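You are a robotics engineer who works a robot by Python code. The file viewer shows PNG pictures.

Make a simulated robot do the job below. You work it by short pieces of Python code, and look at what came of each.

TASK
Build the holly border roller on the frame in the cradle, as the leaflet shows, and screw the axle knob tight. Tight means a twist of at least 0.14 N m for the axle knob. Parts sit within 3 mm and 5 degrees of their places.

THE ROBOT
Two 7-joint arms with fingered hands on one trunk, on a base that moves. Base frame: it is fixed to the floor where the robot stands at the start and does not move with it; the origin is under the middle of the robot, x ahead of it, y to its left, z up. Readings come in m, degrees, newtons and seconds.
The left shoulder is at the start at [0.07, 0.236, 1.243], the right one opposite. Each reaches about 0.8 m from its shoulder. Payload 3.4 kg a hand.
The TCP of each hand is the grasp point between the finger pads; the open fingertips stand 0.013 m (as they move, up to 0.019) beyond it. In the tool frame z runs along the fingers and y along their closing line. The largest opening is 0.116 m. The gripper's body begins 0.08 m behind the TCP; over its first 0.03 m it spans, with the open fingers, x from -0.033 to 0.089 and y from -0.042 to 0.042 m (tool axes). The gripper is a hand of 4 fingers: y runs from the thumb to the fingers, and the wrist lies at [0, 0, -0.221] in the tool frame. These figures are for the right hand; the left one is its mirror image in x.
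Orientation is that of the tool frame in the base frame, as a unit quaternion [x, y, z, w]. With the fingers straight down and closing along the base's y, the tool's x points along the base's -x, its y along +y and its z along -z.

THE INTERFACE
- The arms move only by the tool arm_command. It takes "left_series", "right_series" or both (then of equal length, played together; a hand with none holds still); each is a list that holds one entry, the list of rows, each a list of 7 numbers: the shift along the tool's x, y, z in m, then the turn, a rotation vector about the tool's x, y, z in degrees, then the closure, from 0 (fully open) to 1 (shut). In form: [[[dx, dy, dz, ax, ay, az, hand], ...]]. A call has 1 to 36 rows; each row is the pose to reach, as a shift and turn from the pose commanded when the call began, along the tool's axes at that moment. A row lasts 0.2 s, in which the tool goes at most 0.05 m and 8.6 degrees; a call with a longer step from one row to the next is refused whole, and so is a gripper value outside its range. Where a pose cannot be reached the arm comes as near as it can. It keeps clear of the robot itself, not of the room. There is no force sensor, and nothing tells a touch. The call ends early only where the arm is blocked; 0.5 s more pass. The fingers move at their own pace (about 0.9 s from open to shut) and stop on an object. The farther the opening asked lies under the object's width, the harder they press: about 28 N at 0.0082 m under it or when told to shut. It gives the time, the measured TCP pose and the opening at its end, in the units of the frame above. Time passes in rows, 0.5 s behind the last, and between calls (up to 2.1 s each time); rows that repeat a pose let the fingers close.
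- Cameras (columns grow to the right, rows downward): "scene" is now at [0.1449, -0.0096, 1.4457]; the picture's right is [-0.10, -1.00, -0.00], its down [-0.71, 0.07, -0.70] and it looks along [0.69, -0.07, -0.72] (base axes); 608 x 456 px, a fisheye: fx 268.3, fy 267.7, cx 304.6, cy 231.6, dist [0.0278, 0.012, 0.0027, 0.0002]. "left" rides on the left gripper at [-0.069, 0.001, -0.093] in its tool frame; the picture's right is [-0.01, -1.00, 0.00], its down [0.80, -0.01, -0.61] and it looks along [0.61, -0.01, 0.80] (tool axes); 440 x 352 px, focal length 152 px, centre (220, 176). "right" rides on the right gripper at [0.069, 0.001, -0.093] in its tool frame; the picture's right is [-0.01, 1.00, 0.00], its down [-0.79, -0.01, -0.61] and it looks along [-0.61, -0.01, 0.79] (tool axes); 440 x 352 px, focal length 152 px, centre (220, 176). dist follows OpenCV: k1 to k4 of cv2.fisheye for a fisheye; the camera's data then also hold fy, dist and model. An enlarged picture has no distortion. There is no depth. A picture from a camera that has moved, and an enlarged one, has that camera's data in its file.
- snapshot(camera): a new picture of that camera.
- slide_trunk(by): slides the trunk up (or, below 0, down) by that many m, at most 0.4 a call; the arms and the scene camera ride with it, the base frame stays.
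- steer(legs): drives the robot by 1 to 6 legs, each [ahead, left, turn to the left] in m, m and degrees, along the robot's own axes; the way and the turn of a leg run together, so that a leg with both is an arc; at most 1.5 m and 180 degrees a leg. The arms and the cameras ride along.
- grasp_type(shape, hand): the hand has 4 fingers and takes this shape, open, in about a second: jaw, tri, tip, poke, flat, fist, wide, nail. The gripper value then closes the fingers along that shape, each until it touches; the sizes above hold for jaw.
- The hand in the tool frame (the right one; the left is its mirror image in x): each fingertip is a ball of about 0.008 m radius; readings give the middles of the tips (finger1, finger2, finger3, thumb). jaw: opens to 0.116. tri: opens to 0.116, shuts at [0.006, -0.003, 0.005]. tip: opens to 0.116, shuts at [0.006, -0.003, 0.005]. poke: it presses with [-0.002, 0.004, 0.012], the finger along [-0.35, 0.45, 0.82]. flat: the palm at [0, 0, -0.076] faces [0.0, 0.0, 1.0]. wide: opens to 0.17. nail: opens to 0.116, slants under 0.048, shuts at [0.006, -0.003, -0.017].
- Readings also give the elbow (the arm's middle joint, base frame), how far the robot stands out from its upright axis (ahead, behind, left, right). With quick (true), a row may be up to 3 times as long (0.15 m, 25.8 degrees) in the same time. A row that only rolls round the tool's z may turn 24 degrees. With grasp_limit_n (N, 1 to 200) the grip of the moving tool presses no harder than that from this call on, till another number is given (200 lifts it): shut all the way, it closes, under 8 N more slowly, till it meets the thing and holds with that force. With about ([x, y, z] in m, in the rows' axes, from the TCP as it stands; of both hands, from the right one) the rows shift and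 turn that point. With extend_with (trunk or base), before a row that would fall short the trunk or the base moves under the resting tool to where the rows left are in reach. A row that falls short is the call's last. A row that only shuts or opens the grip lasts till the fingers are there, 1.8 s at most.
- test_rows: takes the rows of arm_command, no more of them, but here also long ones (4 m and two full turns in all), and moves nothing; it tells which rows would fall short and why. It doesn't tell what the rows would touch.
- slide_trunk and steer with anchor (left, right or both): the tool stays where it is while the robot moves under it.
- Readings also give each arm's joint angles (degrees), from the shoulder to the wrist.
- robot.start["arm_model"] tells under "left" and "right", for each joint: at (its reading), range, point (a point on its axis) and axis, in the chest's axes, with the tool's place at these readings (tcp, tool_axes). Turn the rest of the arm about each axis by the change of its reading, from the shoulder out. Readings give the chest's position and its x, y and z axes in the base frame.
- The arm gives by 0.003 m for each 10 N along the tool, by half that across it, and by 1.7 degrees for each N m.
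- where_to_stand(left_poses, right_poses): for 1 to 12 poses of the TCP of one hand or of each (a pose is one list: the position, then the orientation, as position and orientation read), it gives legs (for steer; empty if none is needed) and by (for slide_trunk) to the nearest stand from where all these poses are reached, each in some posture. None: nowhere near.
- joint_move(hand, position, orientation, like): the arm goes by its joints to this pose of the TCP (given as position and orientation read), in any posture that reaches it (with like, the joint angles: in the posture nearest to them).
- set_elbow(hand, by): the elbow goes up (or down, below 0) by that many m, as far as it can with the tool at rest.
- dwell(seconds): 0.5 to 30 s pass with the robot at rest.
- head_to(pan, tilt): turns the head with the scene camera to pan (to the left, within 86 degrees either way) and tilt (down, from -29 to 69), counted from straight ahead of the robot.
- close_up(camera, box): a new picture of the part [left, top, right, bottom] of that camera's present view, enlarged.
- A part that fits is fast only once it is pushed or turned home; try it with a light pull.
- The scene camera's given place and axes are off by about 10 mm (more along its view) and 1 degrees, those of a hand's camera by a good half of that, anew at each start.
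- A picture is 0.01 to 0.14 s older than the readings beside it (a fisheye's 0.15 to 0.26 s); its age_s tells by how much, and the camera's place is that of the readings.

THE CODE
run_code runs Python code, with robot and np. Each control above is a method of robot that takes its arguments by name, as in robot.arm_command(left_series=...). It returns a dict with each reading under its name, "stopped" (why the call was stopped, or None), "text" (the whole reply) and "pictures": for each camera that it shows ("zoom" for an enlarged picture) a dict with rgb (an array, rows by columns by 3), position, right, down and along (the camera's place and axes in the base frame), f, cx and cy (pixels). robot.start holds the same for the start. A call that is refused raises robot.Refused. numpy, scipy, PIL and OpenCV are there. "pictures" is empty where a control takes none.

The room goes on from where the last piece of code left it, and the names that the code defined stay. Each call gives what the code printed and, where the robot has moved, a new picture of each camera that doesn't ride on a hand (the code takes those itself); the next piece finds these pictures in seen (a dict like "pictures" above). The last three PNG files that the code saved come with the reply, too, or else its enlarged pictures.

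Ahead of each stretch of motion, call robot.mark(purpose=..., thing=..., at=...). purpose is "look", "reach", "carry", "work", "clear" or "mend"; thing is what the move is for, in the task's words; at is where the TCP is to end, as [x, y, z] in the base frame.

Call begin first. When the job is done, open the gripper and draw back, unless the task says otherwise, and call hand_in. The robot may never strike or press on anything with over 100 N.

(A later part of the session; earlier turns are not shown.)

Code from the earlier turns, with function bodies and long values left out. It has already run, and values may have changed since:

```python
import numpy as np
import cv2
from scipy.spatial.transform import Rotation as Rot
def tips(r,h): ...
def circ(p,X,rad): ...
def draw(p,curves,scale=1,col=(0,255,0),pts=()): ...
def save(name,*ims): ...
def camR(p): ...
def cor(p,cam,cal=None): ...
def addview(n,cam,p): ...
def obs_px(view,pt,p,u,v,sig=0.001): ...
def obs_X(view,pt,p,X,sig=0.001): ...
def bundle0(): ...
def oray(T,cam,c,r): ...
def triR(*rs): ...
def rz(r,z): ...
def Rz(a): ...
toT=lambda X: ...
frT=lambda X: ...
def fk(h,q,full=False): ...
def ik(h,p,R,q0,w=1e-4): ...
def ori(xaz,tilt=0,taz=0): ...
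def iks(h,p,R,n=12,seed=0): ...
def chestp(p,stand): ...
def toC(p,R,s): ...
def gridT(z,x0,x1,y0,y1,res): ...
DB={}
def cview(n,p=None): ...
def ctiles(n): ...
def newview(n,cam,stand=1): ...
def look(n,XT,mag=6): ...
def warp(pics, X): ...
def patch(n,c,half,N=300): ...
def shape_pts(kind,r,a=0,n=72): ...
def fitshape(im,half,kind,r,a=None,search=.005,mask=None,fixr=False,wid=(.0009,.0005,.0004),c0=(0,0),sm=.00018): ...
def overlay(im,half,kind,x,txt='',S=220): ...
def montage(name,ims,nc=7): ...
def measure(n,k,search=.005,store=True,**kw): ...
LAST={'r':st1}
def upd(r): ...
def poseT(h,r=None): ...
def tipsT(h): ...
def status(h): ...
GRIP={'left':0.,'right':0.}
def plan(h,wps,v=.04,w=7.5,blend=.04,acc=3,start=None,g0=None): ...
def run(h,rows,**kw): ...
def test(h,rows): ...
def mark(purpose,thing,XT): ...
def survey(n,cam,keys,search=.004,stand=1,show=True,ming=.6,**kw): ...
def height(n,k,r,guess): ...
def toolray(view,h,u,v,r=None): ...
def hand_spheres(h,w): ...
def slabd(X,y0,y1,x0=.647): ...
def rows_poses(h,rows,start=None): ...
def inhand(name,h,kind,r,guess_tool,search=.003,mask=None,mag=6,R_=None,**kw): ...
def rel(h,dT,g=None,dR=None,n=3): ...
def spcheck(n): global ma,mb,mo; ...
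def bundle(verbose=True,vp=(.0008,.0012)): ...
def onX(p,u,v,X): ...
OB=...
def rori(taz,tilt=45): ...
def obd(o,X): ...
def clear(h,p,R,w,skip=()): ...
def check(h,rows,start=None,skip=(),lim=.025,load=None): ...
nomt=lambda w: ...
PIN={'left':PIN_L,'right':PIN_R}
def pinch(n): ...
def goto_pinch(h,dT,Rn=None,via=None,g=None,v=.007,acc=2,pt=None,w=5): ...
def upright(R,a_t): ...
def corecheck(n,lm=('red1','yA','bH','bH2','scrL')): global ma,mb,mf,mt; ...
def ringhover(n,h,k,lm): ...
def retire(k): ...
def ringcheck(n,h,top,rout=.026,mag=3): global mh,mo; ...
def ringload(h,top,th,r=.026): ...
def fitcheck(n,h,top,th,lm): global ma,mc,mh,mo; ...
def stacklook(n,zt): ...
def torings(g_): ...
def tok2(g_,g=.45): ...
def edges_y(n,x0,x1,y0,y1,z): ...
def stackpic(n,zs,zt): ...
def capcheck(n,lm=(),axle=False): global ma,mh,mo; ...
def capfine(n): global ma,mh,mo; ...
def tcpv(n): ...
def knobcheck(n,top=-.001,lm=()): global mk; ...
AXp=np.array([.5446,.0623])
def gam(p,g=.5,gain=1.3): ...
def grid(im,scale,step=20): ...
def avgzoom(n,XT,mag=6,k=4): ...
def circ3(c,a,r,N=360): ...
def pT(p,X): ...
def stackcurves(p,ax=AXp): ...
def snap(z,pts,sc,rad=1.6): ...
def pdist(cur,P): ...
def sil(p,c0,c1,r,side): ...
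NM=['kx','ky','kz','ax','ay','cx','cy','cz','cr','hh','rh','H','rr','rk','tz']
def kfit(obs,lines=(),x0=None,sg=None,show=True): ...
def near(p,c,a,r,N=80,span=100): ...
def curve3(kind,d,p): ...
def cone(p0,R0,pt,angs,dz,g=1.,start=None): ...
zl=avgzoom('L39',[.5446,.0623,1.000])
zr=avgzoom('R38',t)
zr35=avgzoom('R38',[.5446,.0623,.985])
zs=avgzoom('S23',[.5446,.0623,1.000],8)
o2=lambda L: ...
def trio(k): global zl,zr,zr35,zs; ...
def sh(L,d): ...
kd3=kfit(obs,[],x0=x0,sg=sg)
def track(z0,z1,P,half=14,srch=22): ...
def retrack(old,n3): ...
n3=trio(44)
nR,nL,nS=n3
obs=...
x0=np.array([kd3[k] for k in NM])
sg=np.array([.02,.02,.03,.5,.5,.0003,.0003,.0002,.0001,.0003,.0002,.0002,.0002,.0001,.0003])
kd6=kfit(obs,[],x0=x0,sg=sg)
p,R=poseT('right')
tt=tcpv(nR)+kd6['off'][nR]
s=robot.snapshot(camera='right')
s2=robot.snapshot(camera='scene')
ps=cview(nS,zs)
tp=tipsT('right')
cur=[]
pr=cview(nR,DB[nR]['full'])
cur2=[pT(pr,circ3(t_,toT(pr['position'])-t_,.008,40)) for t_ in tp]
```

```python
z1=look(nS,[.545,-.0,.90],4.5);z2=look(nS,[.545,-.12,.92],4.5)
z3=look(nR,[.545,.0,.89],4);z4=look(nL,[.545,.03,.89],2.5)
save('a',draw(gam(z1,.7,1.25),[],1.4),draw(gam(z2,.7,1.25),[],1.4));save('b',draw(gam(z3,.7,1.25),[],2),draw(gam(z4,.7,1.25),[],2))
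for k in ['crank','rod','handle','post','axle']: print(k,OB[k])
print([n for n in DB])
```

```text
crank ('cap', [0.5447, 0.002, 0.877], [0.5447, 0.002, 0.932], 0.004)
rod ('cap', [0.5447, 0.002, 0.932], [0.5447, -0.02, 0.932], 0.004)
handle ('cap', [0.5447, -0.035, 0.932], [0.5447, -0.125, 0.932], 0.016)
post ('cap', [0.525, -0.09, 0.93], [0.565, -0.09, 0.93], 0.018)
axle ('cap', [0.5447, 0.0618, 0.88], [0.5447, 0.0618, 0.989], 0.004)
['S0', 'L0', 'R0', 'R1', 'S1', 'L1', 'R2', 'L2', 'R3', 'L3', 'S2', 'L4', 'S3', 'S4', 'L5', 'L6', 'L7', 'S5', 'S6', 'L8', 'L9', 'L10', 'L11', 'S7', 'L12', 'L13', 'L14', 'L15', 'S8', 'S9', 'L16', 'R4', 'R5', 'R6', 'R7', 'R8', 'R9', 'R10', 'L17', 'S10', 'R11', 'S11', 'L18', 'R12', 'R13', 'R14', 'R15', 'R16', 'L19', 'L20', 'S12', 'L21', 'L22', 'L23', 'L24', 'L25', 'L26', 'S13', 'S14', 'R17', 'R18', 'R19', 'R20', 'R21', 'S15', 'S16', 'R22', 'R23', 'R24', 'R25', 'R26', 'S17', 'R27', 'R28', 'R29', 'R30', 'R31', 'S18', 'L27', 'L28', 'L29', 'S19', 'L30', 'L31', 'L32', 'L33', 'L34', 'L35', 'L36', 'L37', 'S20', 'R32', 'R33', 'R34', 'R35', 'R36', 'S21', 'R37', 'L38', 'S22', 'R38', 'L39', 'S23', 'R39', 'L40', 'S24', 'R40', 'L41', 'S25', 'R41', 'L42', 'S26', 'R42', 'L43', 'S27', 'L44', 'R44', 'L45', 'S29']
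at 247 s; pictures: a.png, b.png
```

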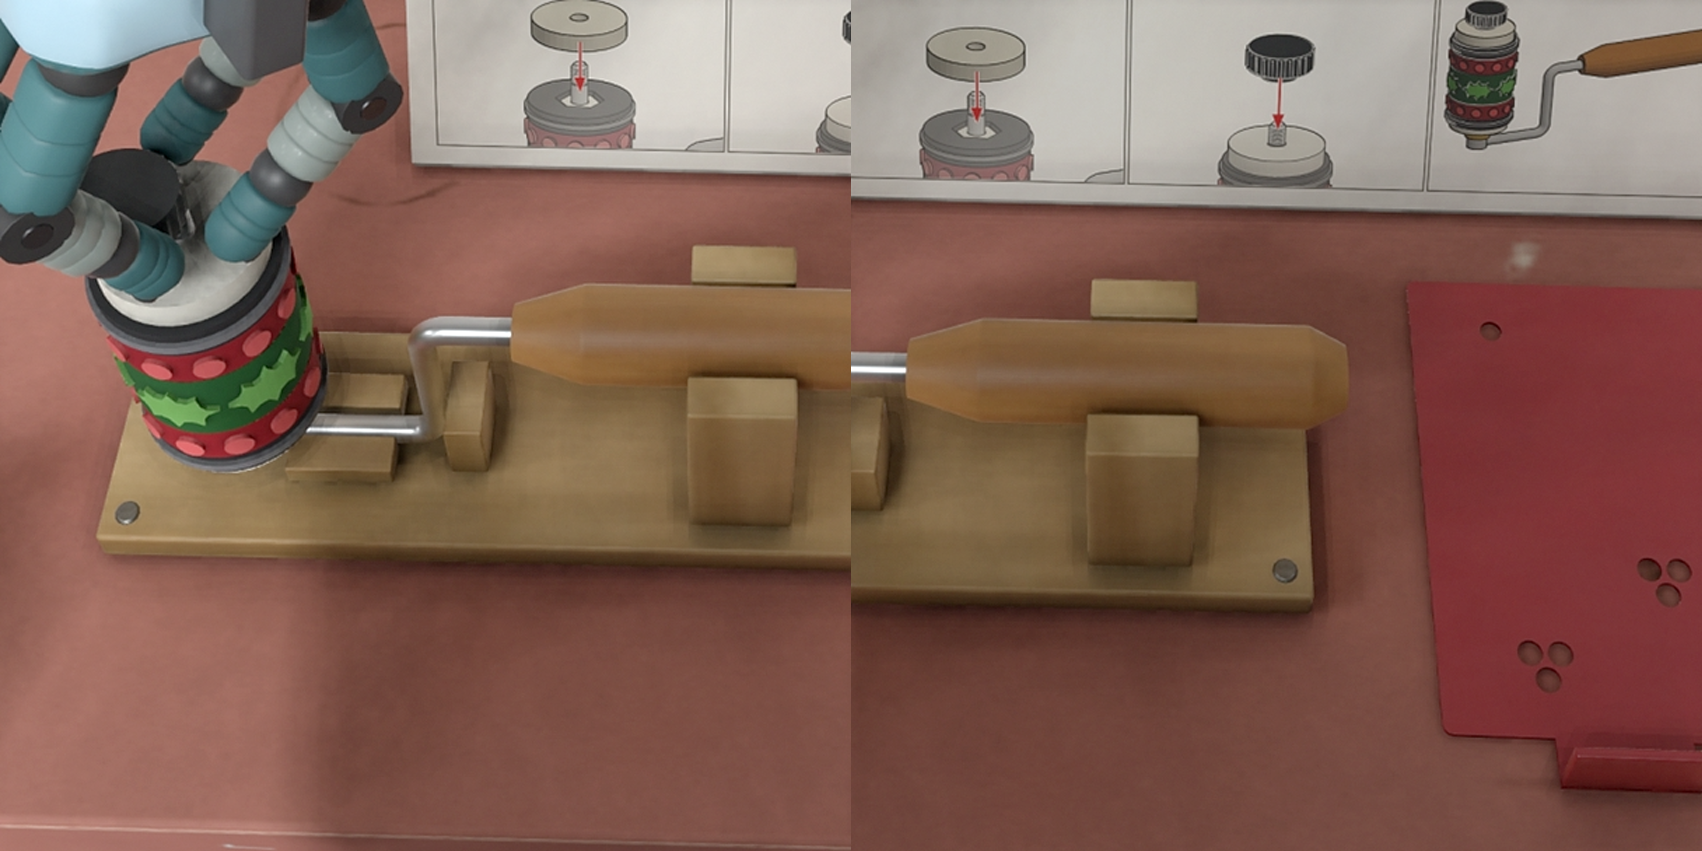

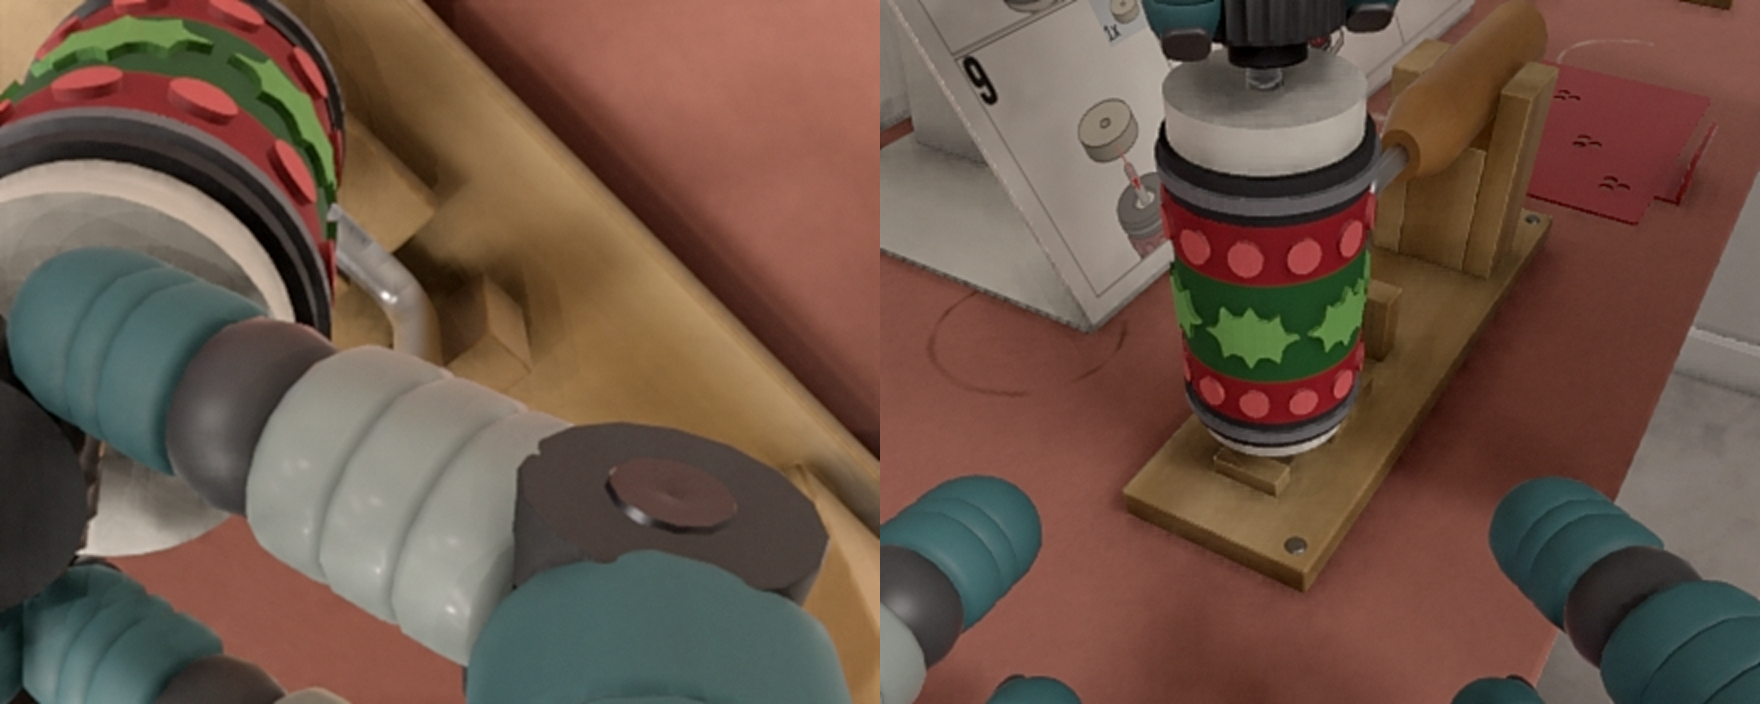

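```python
p,R=poseT('right');lat=np.array([-.57,.82,0])*.003
D=[lat*.8+[0,0,.006],lat+[0,0,.0095],lat+[0,0,.010],lat+[0,0,.010],lat+[0,0,.010]];G=[.76,.88,1,1,1]
rows=[[*map(float,R.T@d),0,0,0,g] for d,g in zip(D,G)]
mark('mend','axle knob',p+D[-1])
r=run('right',rows,grasp_limit_n=10);print(r['stopped'],r['right_fingertips'])
n3=trio(46)
```

```text
right t 249.0 T [0.5431 0.0619 1.012 ] xaz 38.0 z [-0.1374  0.1845 -0.9732] w 0.009 q [91.8, 1.2, -85.4, 79.8, -80.3, 84.8, -43.6] chest z 1.191
None [[0.0183, 0.006, 0.002], [-0.0193, 0.0063, 0.0017], [-0.0194, -0.0062, 0.0038], [0.0192, -0.0091, 0.0031]]
['R46', 'L47', 'S31'] tcp by cam [0.5425 0.0617 1.0123]
at 249 s; pictures: scene, a.png, b.png, c.png
```

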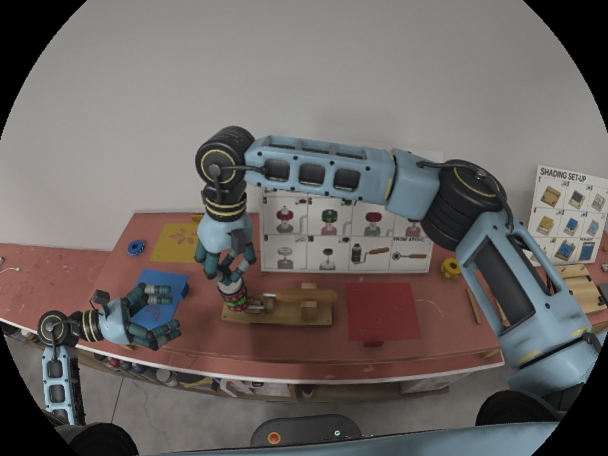

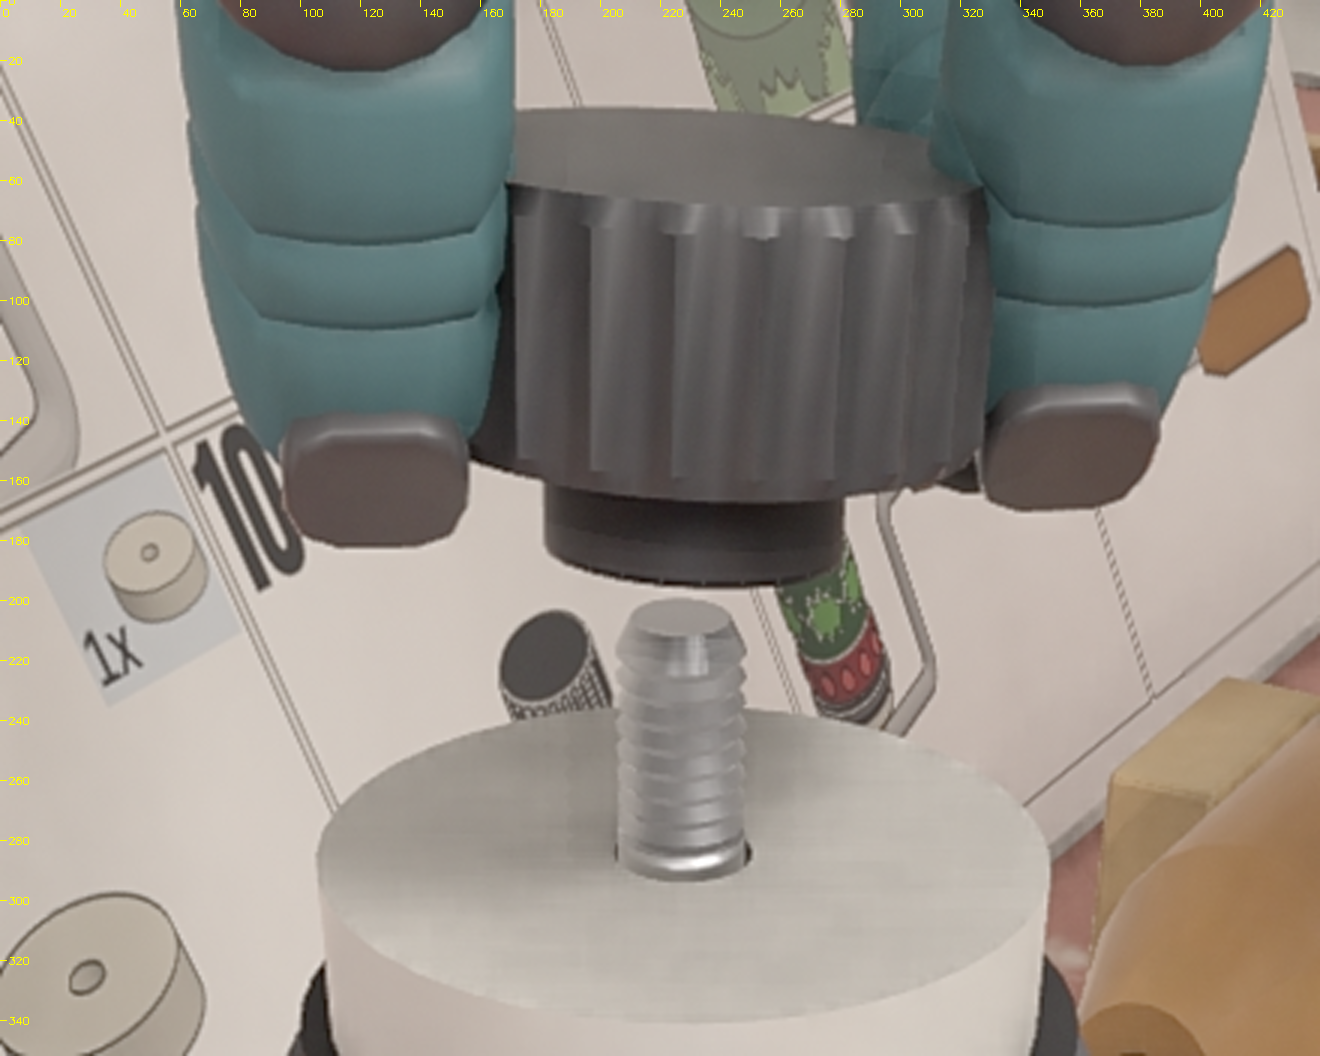

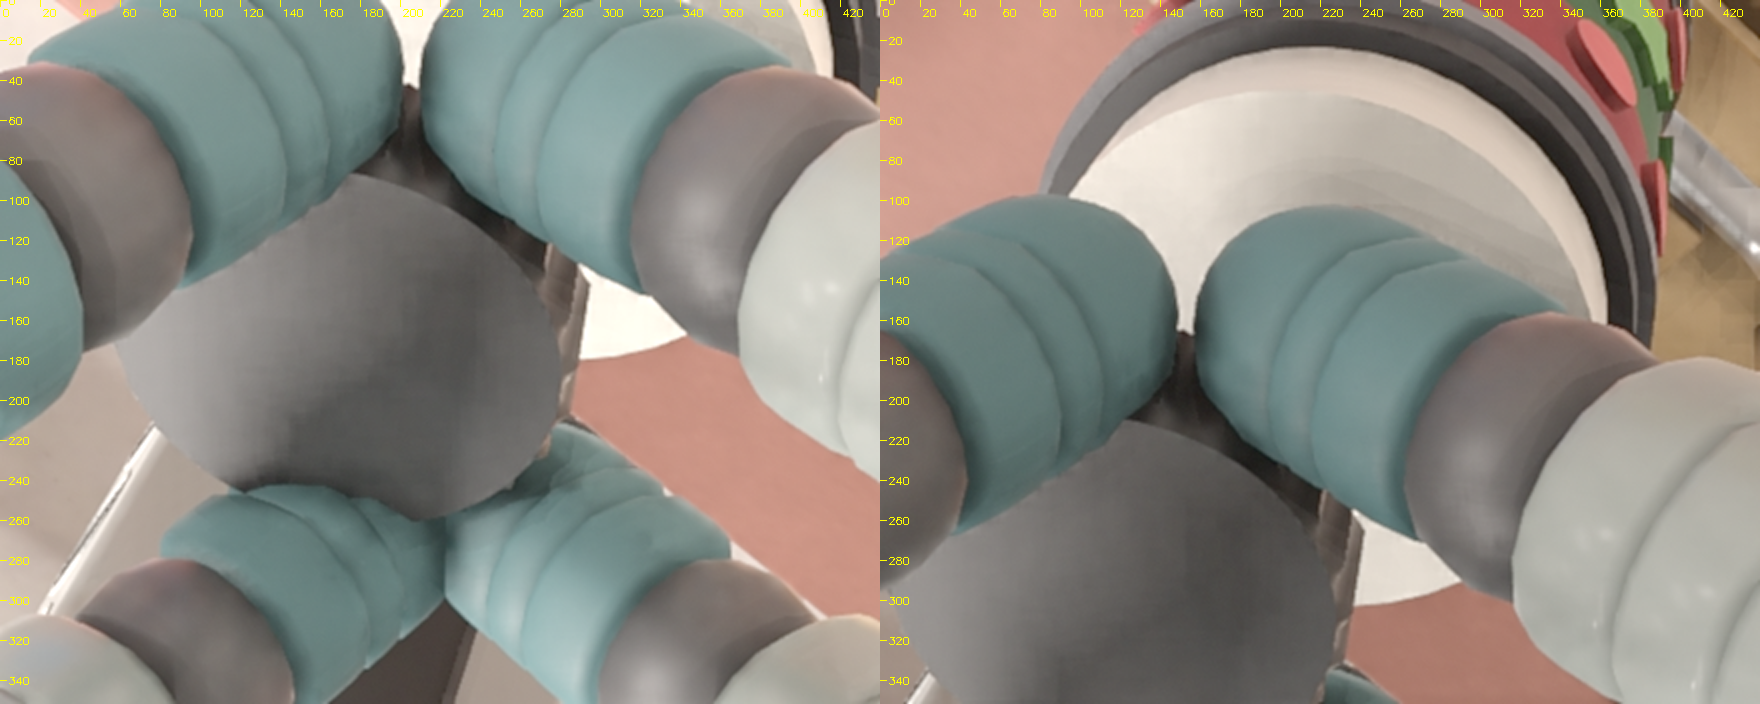

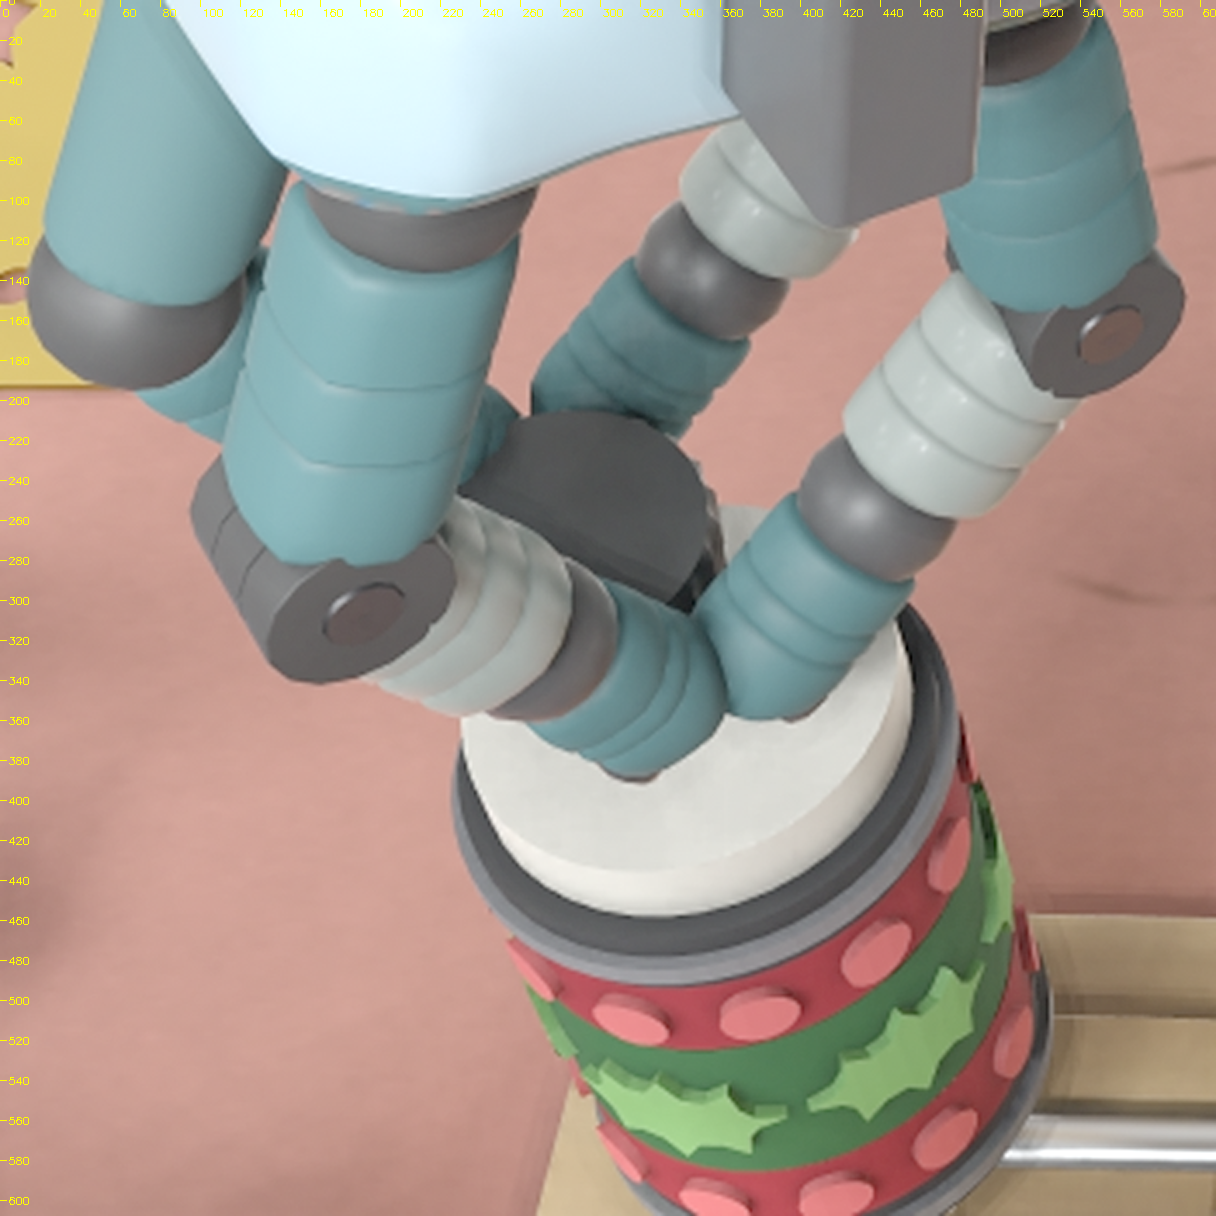

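```python
def recti(z,ref):
    s=ref['f']/z['f'];M=np.array([[s,0,ref['cx']-.5-s*(z['cx']-.5)],[0,s,ref['cy']-.5-s*(z['cy']-.5)]]);return cv2.warpAffine(np.asarray(z['rgb'],np.float32),M,(440,352),flags=cv2.INTER_CUBIC)
def shift(a,b,box,s=14):
    l,t,r_,bt=box;T_=a[t:bt,l:r_];bp=np.pad(b,((s,s),(s,s),(0,0)),mode='edge');c=cv2.matchTemplate(bp[t:bt+2*s,l:r_+2*s],T_,cv2.TM_CCOEFF_NORMED);j,i=np.unravel_index(c.argmax(),c.shape)
    i=np.clip(i,1,2*s-1);j=np.clip(j,1,2*s-1)
    dx=(c[j,i-1]-c[j,i+1])/2/(c[j,i-1]-2*c[j,i]+c[j,i+1]);dy=(c[j-1,i]-c[j+1,i])/2/(c[j-1,i]-2*c[j,i]+c[j+1,i]);return np.round([i-s+dx,j-s+dy],1)
ref=DB['L40']['tiles'][1];A=recti(ref,ref)
for n in ['L38','L39','L40','L41','L42','L43','L44','L45','L47']:
    z=[t for t in DB[n]['tiles'][1:] if t['f']>800][1 if n=='L38' else 0];B=recti(z,ref)
    print(n,'1x',shift(A,B,(15,165,65,225)),'post',shift(A,B,(358,235,425,300)),'capL',shift(A,B,(80,265,110,315)),'capR',shift(A,B,(315,265,345,315)),'hole',shift(A,B,(185,278,240,300)))
```

```text
L38 1x [-0.1  0.2] post [0.1 0.1] capL [ -0.7 -11.4] capR [  0.9 -11.4] hole [0.3 0.2]
L39 1x [-0.1 -0.5] post [-0.3 -0.3] capL [-0.  -0.7] capR [-0.2 -0.4] hole [ 0.3 -0.8]
L40 1x [ 0. -0.] post [-0. -0.] capL [-0.  0.] capR [0. 0.] hole [0. 0.]
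L41 1x [-0.1  0.2] post [0.1 0.1] capL [0.  0.2] capR [-0.   0.1] hole [-0.1  0.2]
L42 1x [ 0.2 -0.3] post [0. 0.] capL [ 0.7 -0.4] capR [ 0.9 -0.8] hole [ 0.3 -0.2]
L43 1x [-0.1  0.1] post [ 7.3 -5.7] capL [ 6.2 -0.2] capR [ 6.6 -5.1] hole [ 5.4 -0.1]
L44 1x [ 1.2 -1.1] post [ 0.9 -1.1] capL [-0.8 -4.1] capR [-3.3  2.2] hole [-3.4 -8.4]
L45 1x [ 1.2 -1.1] post [ 0.9 -1.1] capL [-0.8 -4.1] capR [-3.3  2.2] hole [-3.4 -8.4]
L47 1x [-0.1  0.1] post [-0. -0.] capL [ 7.  -0.8] capR [ 6.9 -5.5] hole [ 6.  -1.2]
at 249 s; pictures: none, as the robot has not moved
```

```python
print(PIN)
pl,Rl=poseT('left');print(Rl)
def oriL(az,pitch):
    "left hand pointing along azimuth az, pitched down, camera on top"
    z=Rz(az)@[np.cos(np.radians(pitch)),0,-np.sin(np.radians(pitch))];up=np.array([0,0,1.]);x=-(up-z*(z@up));x/=np.linalg.norm(x);return np.stack([x,np.cross(z,x),z],1)
print(oriL(-60,18))
def hh(pL,RL,wL,pR,RR,wR):
    A=hand_spheres('left',wL);B=hand_spheres('right',wR);XA=pL+A[:,:3]@RL.T;XB=pR+B[:,:3]@RR.T
    D=np.linalg.norm(XA[:,None]-XB[None],axis=2)-A[:,3][:,None]-B[:,3][None];i,j=np.unravel_index(D.argmin(),D.shape);return D.min(),i,j
for az in (-60,-45,-30):
  for pitch in (0,6,12):
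    for z in (.925,.935):
        RL=oriL(az,pitch);pL=np.array([.5436,.0617,z])-RL[:,2]*.008
        m1=min(hh(pL,RL,.05,np.array([.5436,.0617,.998]),ori(x),w)[0] for x in range(-180,180,15) for w in (0,.045))
        m2=min(hh(pL,RL,.05,np.array([.5436,.0617,.998])-ori(x)[:,0]*.019,ori(x),w)[0] for x in range(-180,180,15) for w in (.025,.045))
        row=[*map(float,Rl.T@(pL-pl)),*map(float,np.degrees(Rot.from_matrix(Rl.T@RL).as_rotvec())),.3]
        t=robot.test_rows(left_series=[[row]])['text'].split('\n')[0]
        c=clear('left',pL,RL,.08,('stack','capon','corep','axle'))
        print(az,pitch,z,'%.3f %.3f'%(m1,m2),{k:round(float(v),3) for k,v in c.items() if v<.025},t[:150])
```

```text
{'left': array([0.019, 0.   , 0.005]), 'right': array([-0.019,  0.   ,  0.005])}
[[-0.1517  0.8667  0.4752]
 [ 0.2725  0.4988 -0.8228]
 [-0.9501  0.0047 -0.3118]]
[[-0.1545  0.866   0.4755]
 [ 0.2676  0.5    -0.8236]
 [-0.9511  0.     -0.309 ]]
-60 0 0.925 0.032 0.031 {'table': 0.014} every row is in reach
-60 0 0.935 0.022 0.021 {'table': 0.024} every row is in reach
-60 6 0.925 0.030 0.022 {} every row is in reach
-60 6 0.935 0.020 0.017 {} every row is in reach
-60 12 0.925 0.020 0.011 {} every row is in reach
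-60 12 0.935 0.017 0.007 {} every row is in reach
-45 0 0.925 0.032 0.031 {'table': 0.014} left hand would fall short: row 1 (row 1: joint 7 at its end (1 is at the shoulder); short by 0.011 m and 3.0 degrees; another posture of the arm reac
-45 0 0.935 0.022 0.021 {'table': 0.024} every row is in reach
-45 6 0.925 0.030 0.022 {} every row is in reach
-45 6 0.935 0.020 0.017 {} every row is in reach
-45 12 0.925 0.020 0.011 {} every row is in reach
-45 12 0.935 0.017 0.007 {} every row is in reach
-30 0 0.925 0.032 0.031 {'table': 0.014, 'crank': 0.022, 'rod': 0.024} left hand would fall short: row 1 (row 1: joint 7 at its end (1 is at the shoulder); short by 0.017 m and 6.0 degrees; another posture of the arm reac
-30 0 0.935 0.022 0.021 {'table': 0.024, 'crank': 0.022} left hand would fall short: row 1 (row 1: joint 7 at its end (1 is at the shoulder); short by 0.021 m and 6.0 degrees; another posture of the arm reac
-30 6 0.925 0.030 0.022 {'crank': 0.022, 'rod': 0.022} every row is in reach
-30 6 0.935 0.020 0.017 {'crank': 0.024} every row is in reach
-30 12 0.925 0.020 0.011 {'crank': 0.02, 'rod': 0.02} every row is in reach
-30 12 0.935 0.017 0.007 {} every row is in reach
at 249 s; pictures: scene
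```

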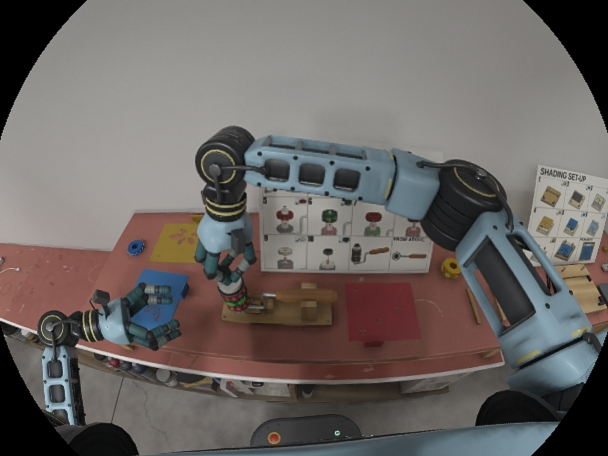

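```python
nR,nL,nS=n3
for n,cam in [(nR,'right'),(nL,'left'),(nS,'scene')]:
    survey(n,cam,['yA','yB','bH','rH','rHl','scrL','scrR'],search=.004)
bundle(0)
obs=[(nL,zl,'tip',snap(zl,[(633,611),(648,603),(681,599),(713,603),(731,611)],3),.4),
(nL,zl,'asilL',np.array([(616,700),(617,760),(618,820)])/3,.5),(nL,zl,'asilR',np.array([(746,700),(745,760),(745,820)])/3,.5),
(nL,zl,'ctop',snap(zl,[(317,860),(326,825),(360,789),(400,763),(450,742),(500,727)],3,2),.6),
(nL,zl,'ctop',snap(zl,[(930,747),(990,779),(1025,808),(1043,835),(1050,865)],3,2),.6),
(nL,zl,'ctop',snap(zl,[(560,1012),(680,1022),(800,1011),(900,985),(980,945)],3,2.5),1.),
(nL,zl,'kbot',snap(zl,[(475,463),(505,473),(540,482),(620,494),(700,500),(780,500),(860,495),(920,486)],3),1.),
(nL,zl,'hsilL',snap(zl,[(545,495),(545,515),(545,535)],3),.5),(nL,zl,'hsilR',snap(zl,[(843,505),(843,525),(842,545)],3),.5),
(nL,zl,'hbot',snap(zl,[(552,555),(580,569),(630,581),(690,586),(750,587),(800,582),(832,571)],3),.5),
(nL,zl,'ktop',snap(zl,[(520,112),(570,108),(640,107),(720,111),(800,118),(850,126)],3),.6),
(nR,zr,'ktop',snap(zr,[(118,352),(130,390),(152,425),(185,457),(225,483)],2),.8),
(nR,zr,'ktop',snap(zr,[(360,174),(410,187),(460,215),(505,255),(540,305),(560,360),(558,415),(535,462),(495,495),(450,514)],2),.8),
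(nR,zr35,'cbot',snap(zr35,o2([(1140,118),(1190,80),(1250,55),(1320,46),(1390,55),(1460,85),(1525,135),(1575,200),(1602,270)]),2,2.5),.7),
(nR,zr35,'ctop',snap(zr35,o2([(1160,125),(1220,100),(1290,91),(1360,98),(1430,123),(1495,165),(1550,222)]),2,3),1.2),
(nR,zr35,'ctop',snap(zr35,o2([(1370,604),(1400,601),(1430,594),(1455,585)]),2,3),.8),
(nS,zs,'ktop',snap(zs,[(520,423),(560,412),(600,412),(640,423),(675,447),(700,485)],2),1.),
(nS,zs,'cbot',snap(zs,[(500,843),(540,883),(600,909),(660,916),(730,904),(800,870),(860,813),(895,758)],2,2.5),.6)]
x0=np.array([kd3[k] for k in NM]);x0[:7]=[.540,.066,1.015,0,-.05,0,0];sg=np.array([.02,.02,.03,.5,.5,.0003,.0003,.0003,.0001,.0003,.0002,.0002,.0002,.0001,.0005])
AX0=AXp.copy()
for it in range(2):
    kd7=kfit(obs,[],x0=x0,sg=sg,show=it==1)
    m=np.mean([kd7['off'][nR],kd7['off'][nS],kd7['off'][nS],kd7['off'][nL]],0)
    if it==0: AXp=AXp-m[:2];print('axle now',AXp)
p,R=poseT('right');tt=tcpv(nR)+kd7['off'][nR];print('tcp',tt,p,'C in tool',R.T@(kd7['C']-tt),'B in tool',R.T@(kd7['B']-tt),'axis',R.T@kd7['a'])
z1=look(nS,[.49,.18,.87],4);z2=look(nR,[.55,.17,.87],3)
save('c',grid(draw(gam(z1,.7,1.25),[],1.4),1.4,50),grid(draw(gam(z2,.7,1.25),[],2),2,40))
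```

```text
dropped R46 scrR
dropped L47 rHl
cost 26.4 n 136 {'kx': '540.48±0.15', 'ky': '67.00±0.24', 'kz': '1015.07±0.25', 'ax': '0.82±0.21', 'ay': '-5.28±0.27', 'cx': '-0.10±0.14', 'cy': '-0.13±0.23', 'cz': '981.48±0.25', 'cr': '23.04±0.05', 'hh': '10.94±0.14', 'rh': '8.38±0.04', 'H': '15.95±0.10', 'rr': '15.42±0.19', 'rk': '15.07±0.06', 'tz': '993.62±0.25'}
L47 [0.17 0.83 0.48]
R46 [ 0.74 -0.06 -0.33]
S31 [ 0.69  0.39 -0.88]
bottom centre rel. axle tip (mm) [-4.35  6.17  5.57] lean 5.3 deg
['L47 tip 0.5', 'L47 asilL 0.6', 'L47 asilR 0.6', 'L47 ctop 0.4', 'L47 ctop 0.3', 'L47 ctop 1.3', 'L47 kbot 0.7', 'L47 hsilL 0.1', 'L47 hsilR 1.2', 'L47 hbot 0.8', 'L47 ktop 0.3', 'R46 ktop 0.6', 'R46 ktop 0.4', 'R46 cbot 0.5', 'R46 ctop 0.5', 'R46 ctop 0.4', 'S31 ktop 0.9', 'S31 cbot 0.7'] []
axle now [0.544  0.0619]
cost 25.6 n 136 {'kx': '539.90±0.15', 'ky': '66.64±0.24', 'kz': '1015.07±0.25', 'ax': '0.82±0.21', 'ay': '-5.27±0.27', 'cx': '-0.10±0.14', 'cy': '-0.12±0.24', 'cz': '981.48±0.25', 'cr': '23.04±0.05', 'hh': '10.94±0.14', 'rh': '8.38±0.04', 'H': '15.94±0.10', 'rr': '15.42±0.19', 'rk': '15.07±0.06', 'tz': '993.63±0.25'}
L47 [-0.35  0.46  0.47]
R46 [ 0.18 -0.42 -0.33]
S31 [ 0.39  0.18 -0.96]
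bottom centre rel. axle tip (mm) [-4.35  6.18  5.57] lean 5.3 deg
['L47 tip 0.5', 'L47 asilL 0.6', 'L47 asilR 0.5', 'L47 ctop 0.4', 'L47 ctop 0.4', 'L47 ctop 1.3', 'L47 kbot 0.7', 'L47 hsilL 0.1', 'L47 hsilR 1.2', 'L47 hbot 0.8', 'L47 ktop 0.3', 'R46 ktop 0.6', 'R46 ktop 0.4', 'R46 cbot 0.5', 'R46 ctop 0.5', 'R46 ctop 0.4', 'S31 ktop 0.9', 'S31 cbot 0.7'] []
tcp [0.5432 0.0612 1.0115] [0.5431 0.0619 1.012 ] C in tool [ 0.0008 -0.007  -0.002 ] B in tool [ 0.0015 -0.0046  0.0137] axis [-0.0397 -0.1503 -0.9879]
at 249 s; pictures: a.png, b.png, c.png
```

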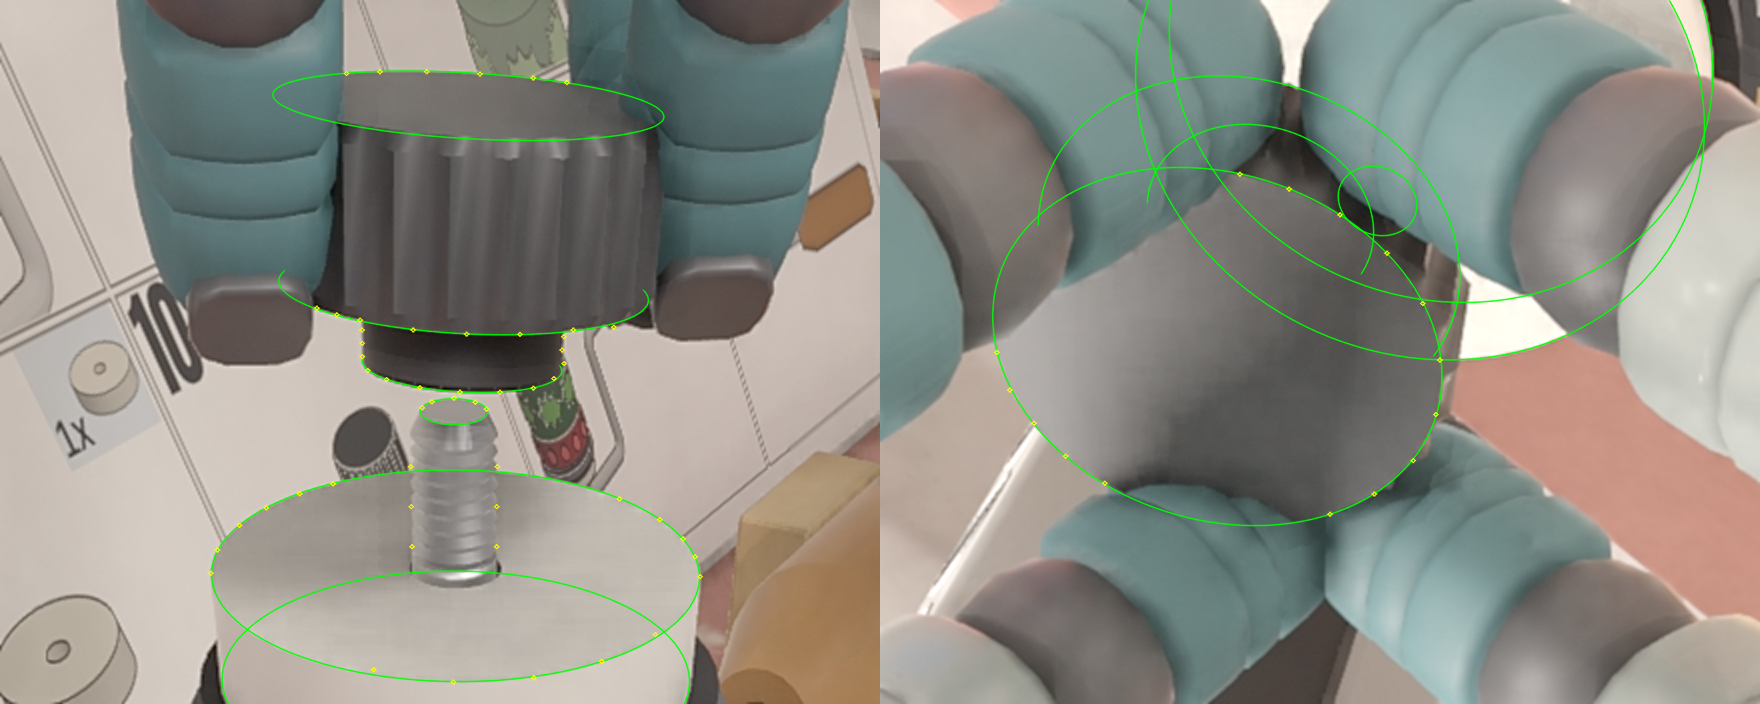

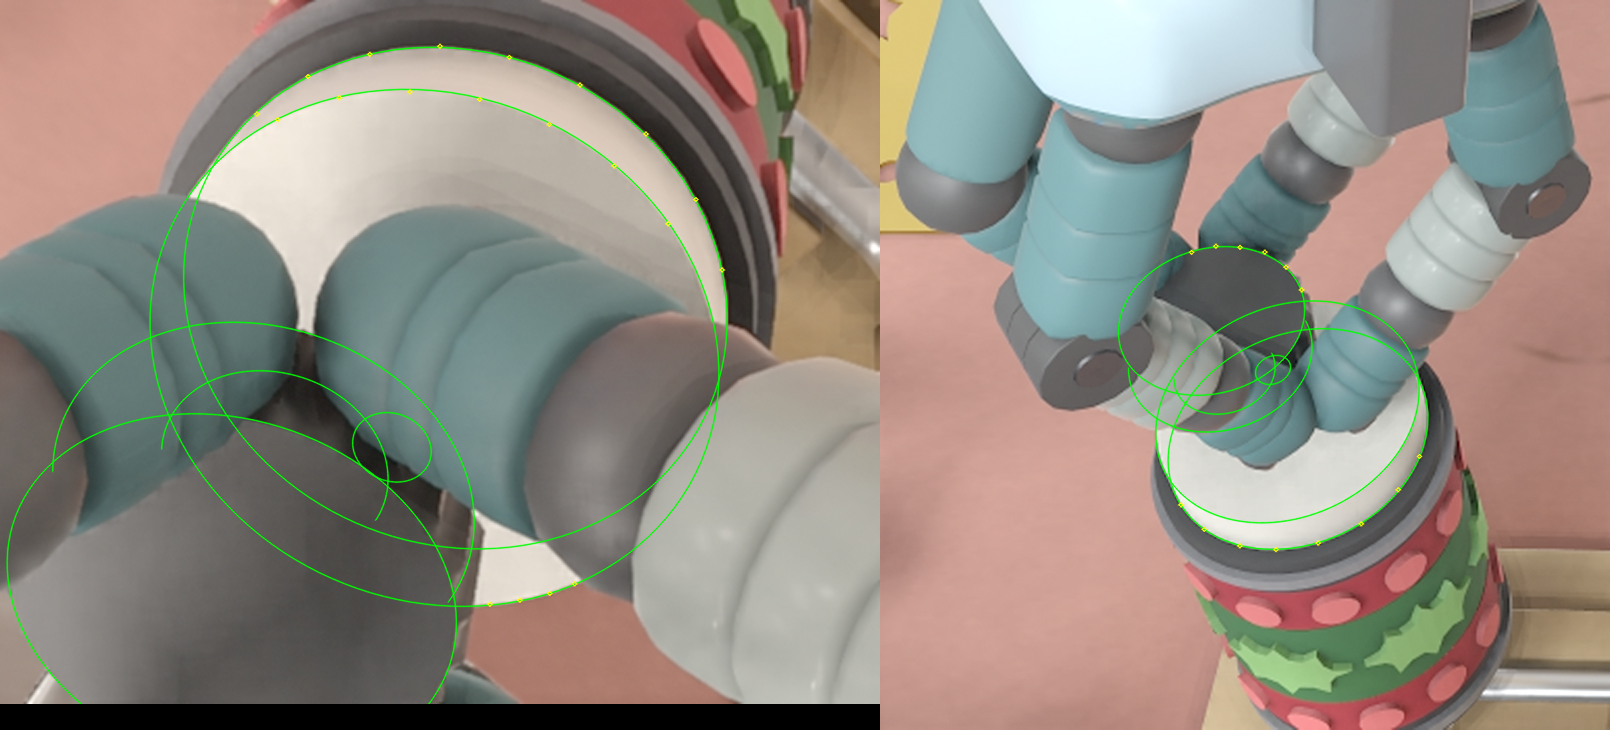

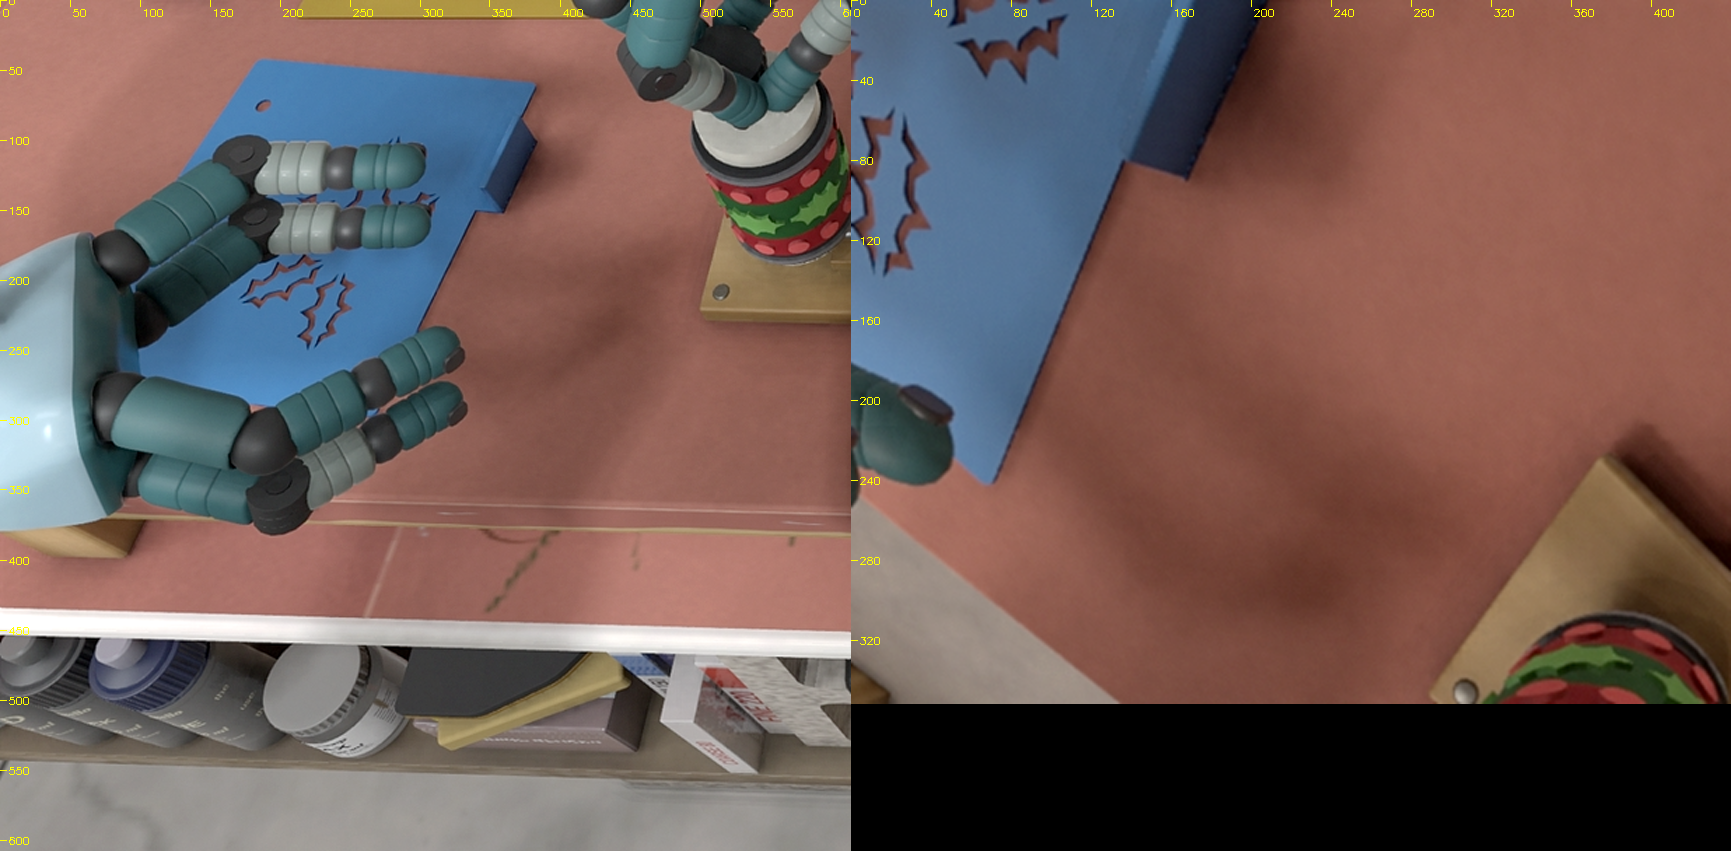

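```python
p,R=poseT('right');KB=R.T@(kd7['B']-tt);KA=R.T@kd7['a']
ax=np.cross(kd7['a'],[0,0,1]);dq=ax/np.linalg.norm(ax)*np.arccos(kd7['a'][2]);dB=np.array([*AXp,.9935+.0055])-kd7['B'];c0=p+R@KB
N=18;s=np.r_[2.5,5.5,[7.7]*13,6,4,1.5];s=np.cumsum(s)/np.sum(s);rowsR=[]
for k in s:
    Rk=Rz(119*k)@Rot.from_rotvec(dq*k).as_matrix()@R;pk=c0+dB*k+[0,0,.002*np.sin(np.pi*k)]-Rk@KB
    rowsR.append([*map(float,R.T@(pk-p)),*map(float,np.degrees(Rot.from_matrix(R.T@Rk).as_rotvec())),1.])
pl,Rl=poseT('left');RL=oriL(-60,2);pL=np.array([*AXp,.936])-RL[:,2]*.007
u=np.arange(1,N+1)/N;u=u*u*(3-2*u);rowsL=[];dqL=Rot.from_matrix(Rl.T@RL).as_rotvec()
for k in u:
    k2=min(1,k*1.35);pk=pl+(pL-pl)*k;pk[2]=pl[2]+(pL[2]-pl[2])*k2
    rowsL.append([*map(float,Rl.T@(pk-pl)),*map(float,np.degrees(dqL*k2)),float(GRIP['left']+(.33-GRIP['left'])*min(1,k*3))])
print(robot.test_rows(left_series=[rowsL],right_series=[rowsR])['text'])
check('left',rowsL,lim=.03);check('right',rowsR,lim=.02)
print([round(hh(a[0],a[1],.116*(1-a[2]),b[0],b[1],0)[0],3) for a,b in zip(rows_poses('left',rowsL,None),rows_poses('right',rowsR,None))])
pe,Re,_=rows_poses('right',rowsR,None)[-1]
r2=cone(pe,Re,KB,np.arange(1,17)*20,np.full(16,-.012));
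print([round(hh(pL,RL,.05,pe+Re@KB+[0,0,-.014]-Rz(-a)@Re@KB,Rz(-a)@Re,w)[0],3) for w in (0,) for a in range(0,330,20)])
print([round(hh(pL,RL,.05,pe+Re@KB+[0,0,-.014]-Rz(-a)@Re@KB,Rz(-a)@Re,w)[0],3) for w in (.06,) for a in range(0,330,20)])
```

```text
every row is in reach
left fingertips at the last pose, as now bent (base frame): [[0.518, 0.266, 0.955], [0.517, 0.267, 0.917], [0.465, 0.209, 0.917], [0.467, 0.208, 0.955]]
right fingertips at the last pose, as now bent (base frame): [[0.475, 0.253, 1.009], [0.513, 0.25, 1.011], [0.512, 0.238, 1.011], [0.474, 0.237, 1.01]]
clearance {'table': 0.0287, 'corep': 0.0266, 'stack': 0.0122, 'capon': 0.0152}
clearance {'axle': 0.0133, 'capon': 0.0154}
[np.float64(0.099), np.float64(0.097), np.float64(0.093), np.float64(0.088), np.float64(0.081), np.float64(0.075), np.float64(0.07), np.float64(0.063), np.float64(0.056), np.float64(0.051), np.float64(0.048), np.float64(0.048), np.float64(0.047), np.float64(0.048), np.float64(0.046), np.float64(0.043), np.float64(0.042), np.float64(0.042)]
[np.float64(0.024), np.float64(0.027), np.float64(0.026), np.float64(0.023), np.float64(0.022), np.float64(0.022), np.float64(0.025), np.float64(0.025), np.float64(0.023), np.float64(0.023), np.float64(0.025), np.float64(0.029), np.float64(0.025), np.float64(0.022), np.float64(0.022), np.float64(0.024), np.float64(0.023)]
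[np.float64(0.017), np.float64(0.013), np.float64(0.015), np.float64(0.018), np.float64(0.022), np.float64(0.027), np.float64(0.029), np.float64(0.028), np.float64(0.026), np.float64(0.022), np.float64(0.018), np.float64(0.015), np.float64(0.015), np.float64(0.014), np.float64(0.013), np.float64(0.018), np.float64(0.016)]
at 249 s; pictures: scene
```

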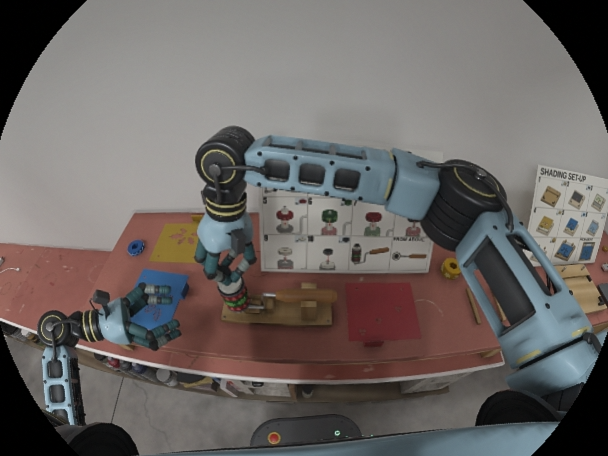

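```python
r2=cone(pe,Re,KB,np.arange(1,15)*21,np.full(14,-.014),start=(p,R))
t=robot.test_rows(left_series=[rowsL+[rowsL[-1]]*14],right_series=[rowsR+r2])['text'];print(t)
r3=[r2[11][:6]+[.5]]
t3=robot.test_rows(left_series=[rowsL+[rowsL[-1]]*13],right_series=[rowsR+r2[:12]+r3])['text'];print(t3)
if t.startswith('every row'):
    mark('reach','holly border roller (steady it for the axle knob)',pL)
    r=upd(robot.arm_command(left_series=[rowsL],right_series=[rowsR]));GRIP['left']=rowsL[-1][6];print(r['stopped'],r['right_fingertips']);status('left');status('right')
    n3=trio(48)
    save('c',draw(DB[n3[1]]['full'],[],2),draw(gam(look(n3[2],[.53,.08,.95],3.5),.7,1.25),[],1.2))
```

```text
every row is in reach
left fingertips at the last pose, as now bent (base frame): [[0.518, 0.266, 0.955], [0.517, 0.267, 0.917], [0.465, 0.209, 0.917], [0.467, 0.208, 0.955]]
right fingertips at the last pose, as now bent (base frame): [[0.473, 0.23, 0.995], [0.491, 0.263, 0.996], [0.501, 0.257, 0.997], [0.487, 0.222, 0.996]]
every row is in reach
left fingertips at the last pose, as now bent (base frame): [[0.518, 0.266, 0.955], [0.517, 0.267, 0.917], [0.465, 0.209, 0.917], [0.467, 0.208, 0.955]]
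right fingertips at the last pose, as now bent (base frame): [[0.485, 0.219, 0.995], [0.475, 0.256, 0.996], [0.487, 0.259, 0.997], [0.5, 0.223, 0.996]]
None [[0.0191, 0.0042, 0.0021], [-0.0193, 0.0063, 0.0017], [-0.0194, -0.0062, 0.0038], [0.0194, -0.0095, 0.0013]]
left t 253.9 T [0.5396 0.0665 0.936 ] xaz 120.5 z [ 0.4972 -0.8668 -0.0376] w 0.0769 q [-18.7, 10.2, 11.7, 115.6, -81.5, 72.6, -170.4] chest z 1.191
right t 253.9 T [0.5467 0.0704 1.0141] xaz 156.4 z [-0.0203 -0.1549 -0.9877] w 0.0077 q [95.6, -17.6, -88.4, 59.2, -85.5, 101.5, -163.5] chest z 1.191
['R48', 'L49', 'S33'] tcp by cam [0.5468 0.0689 1.013 ]
at 254 s; pictures: scene, a.png, b.png, c.png
```

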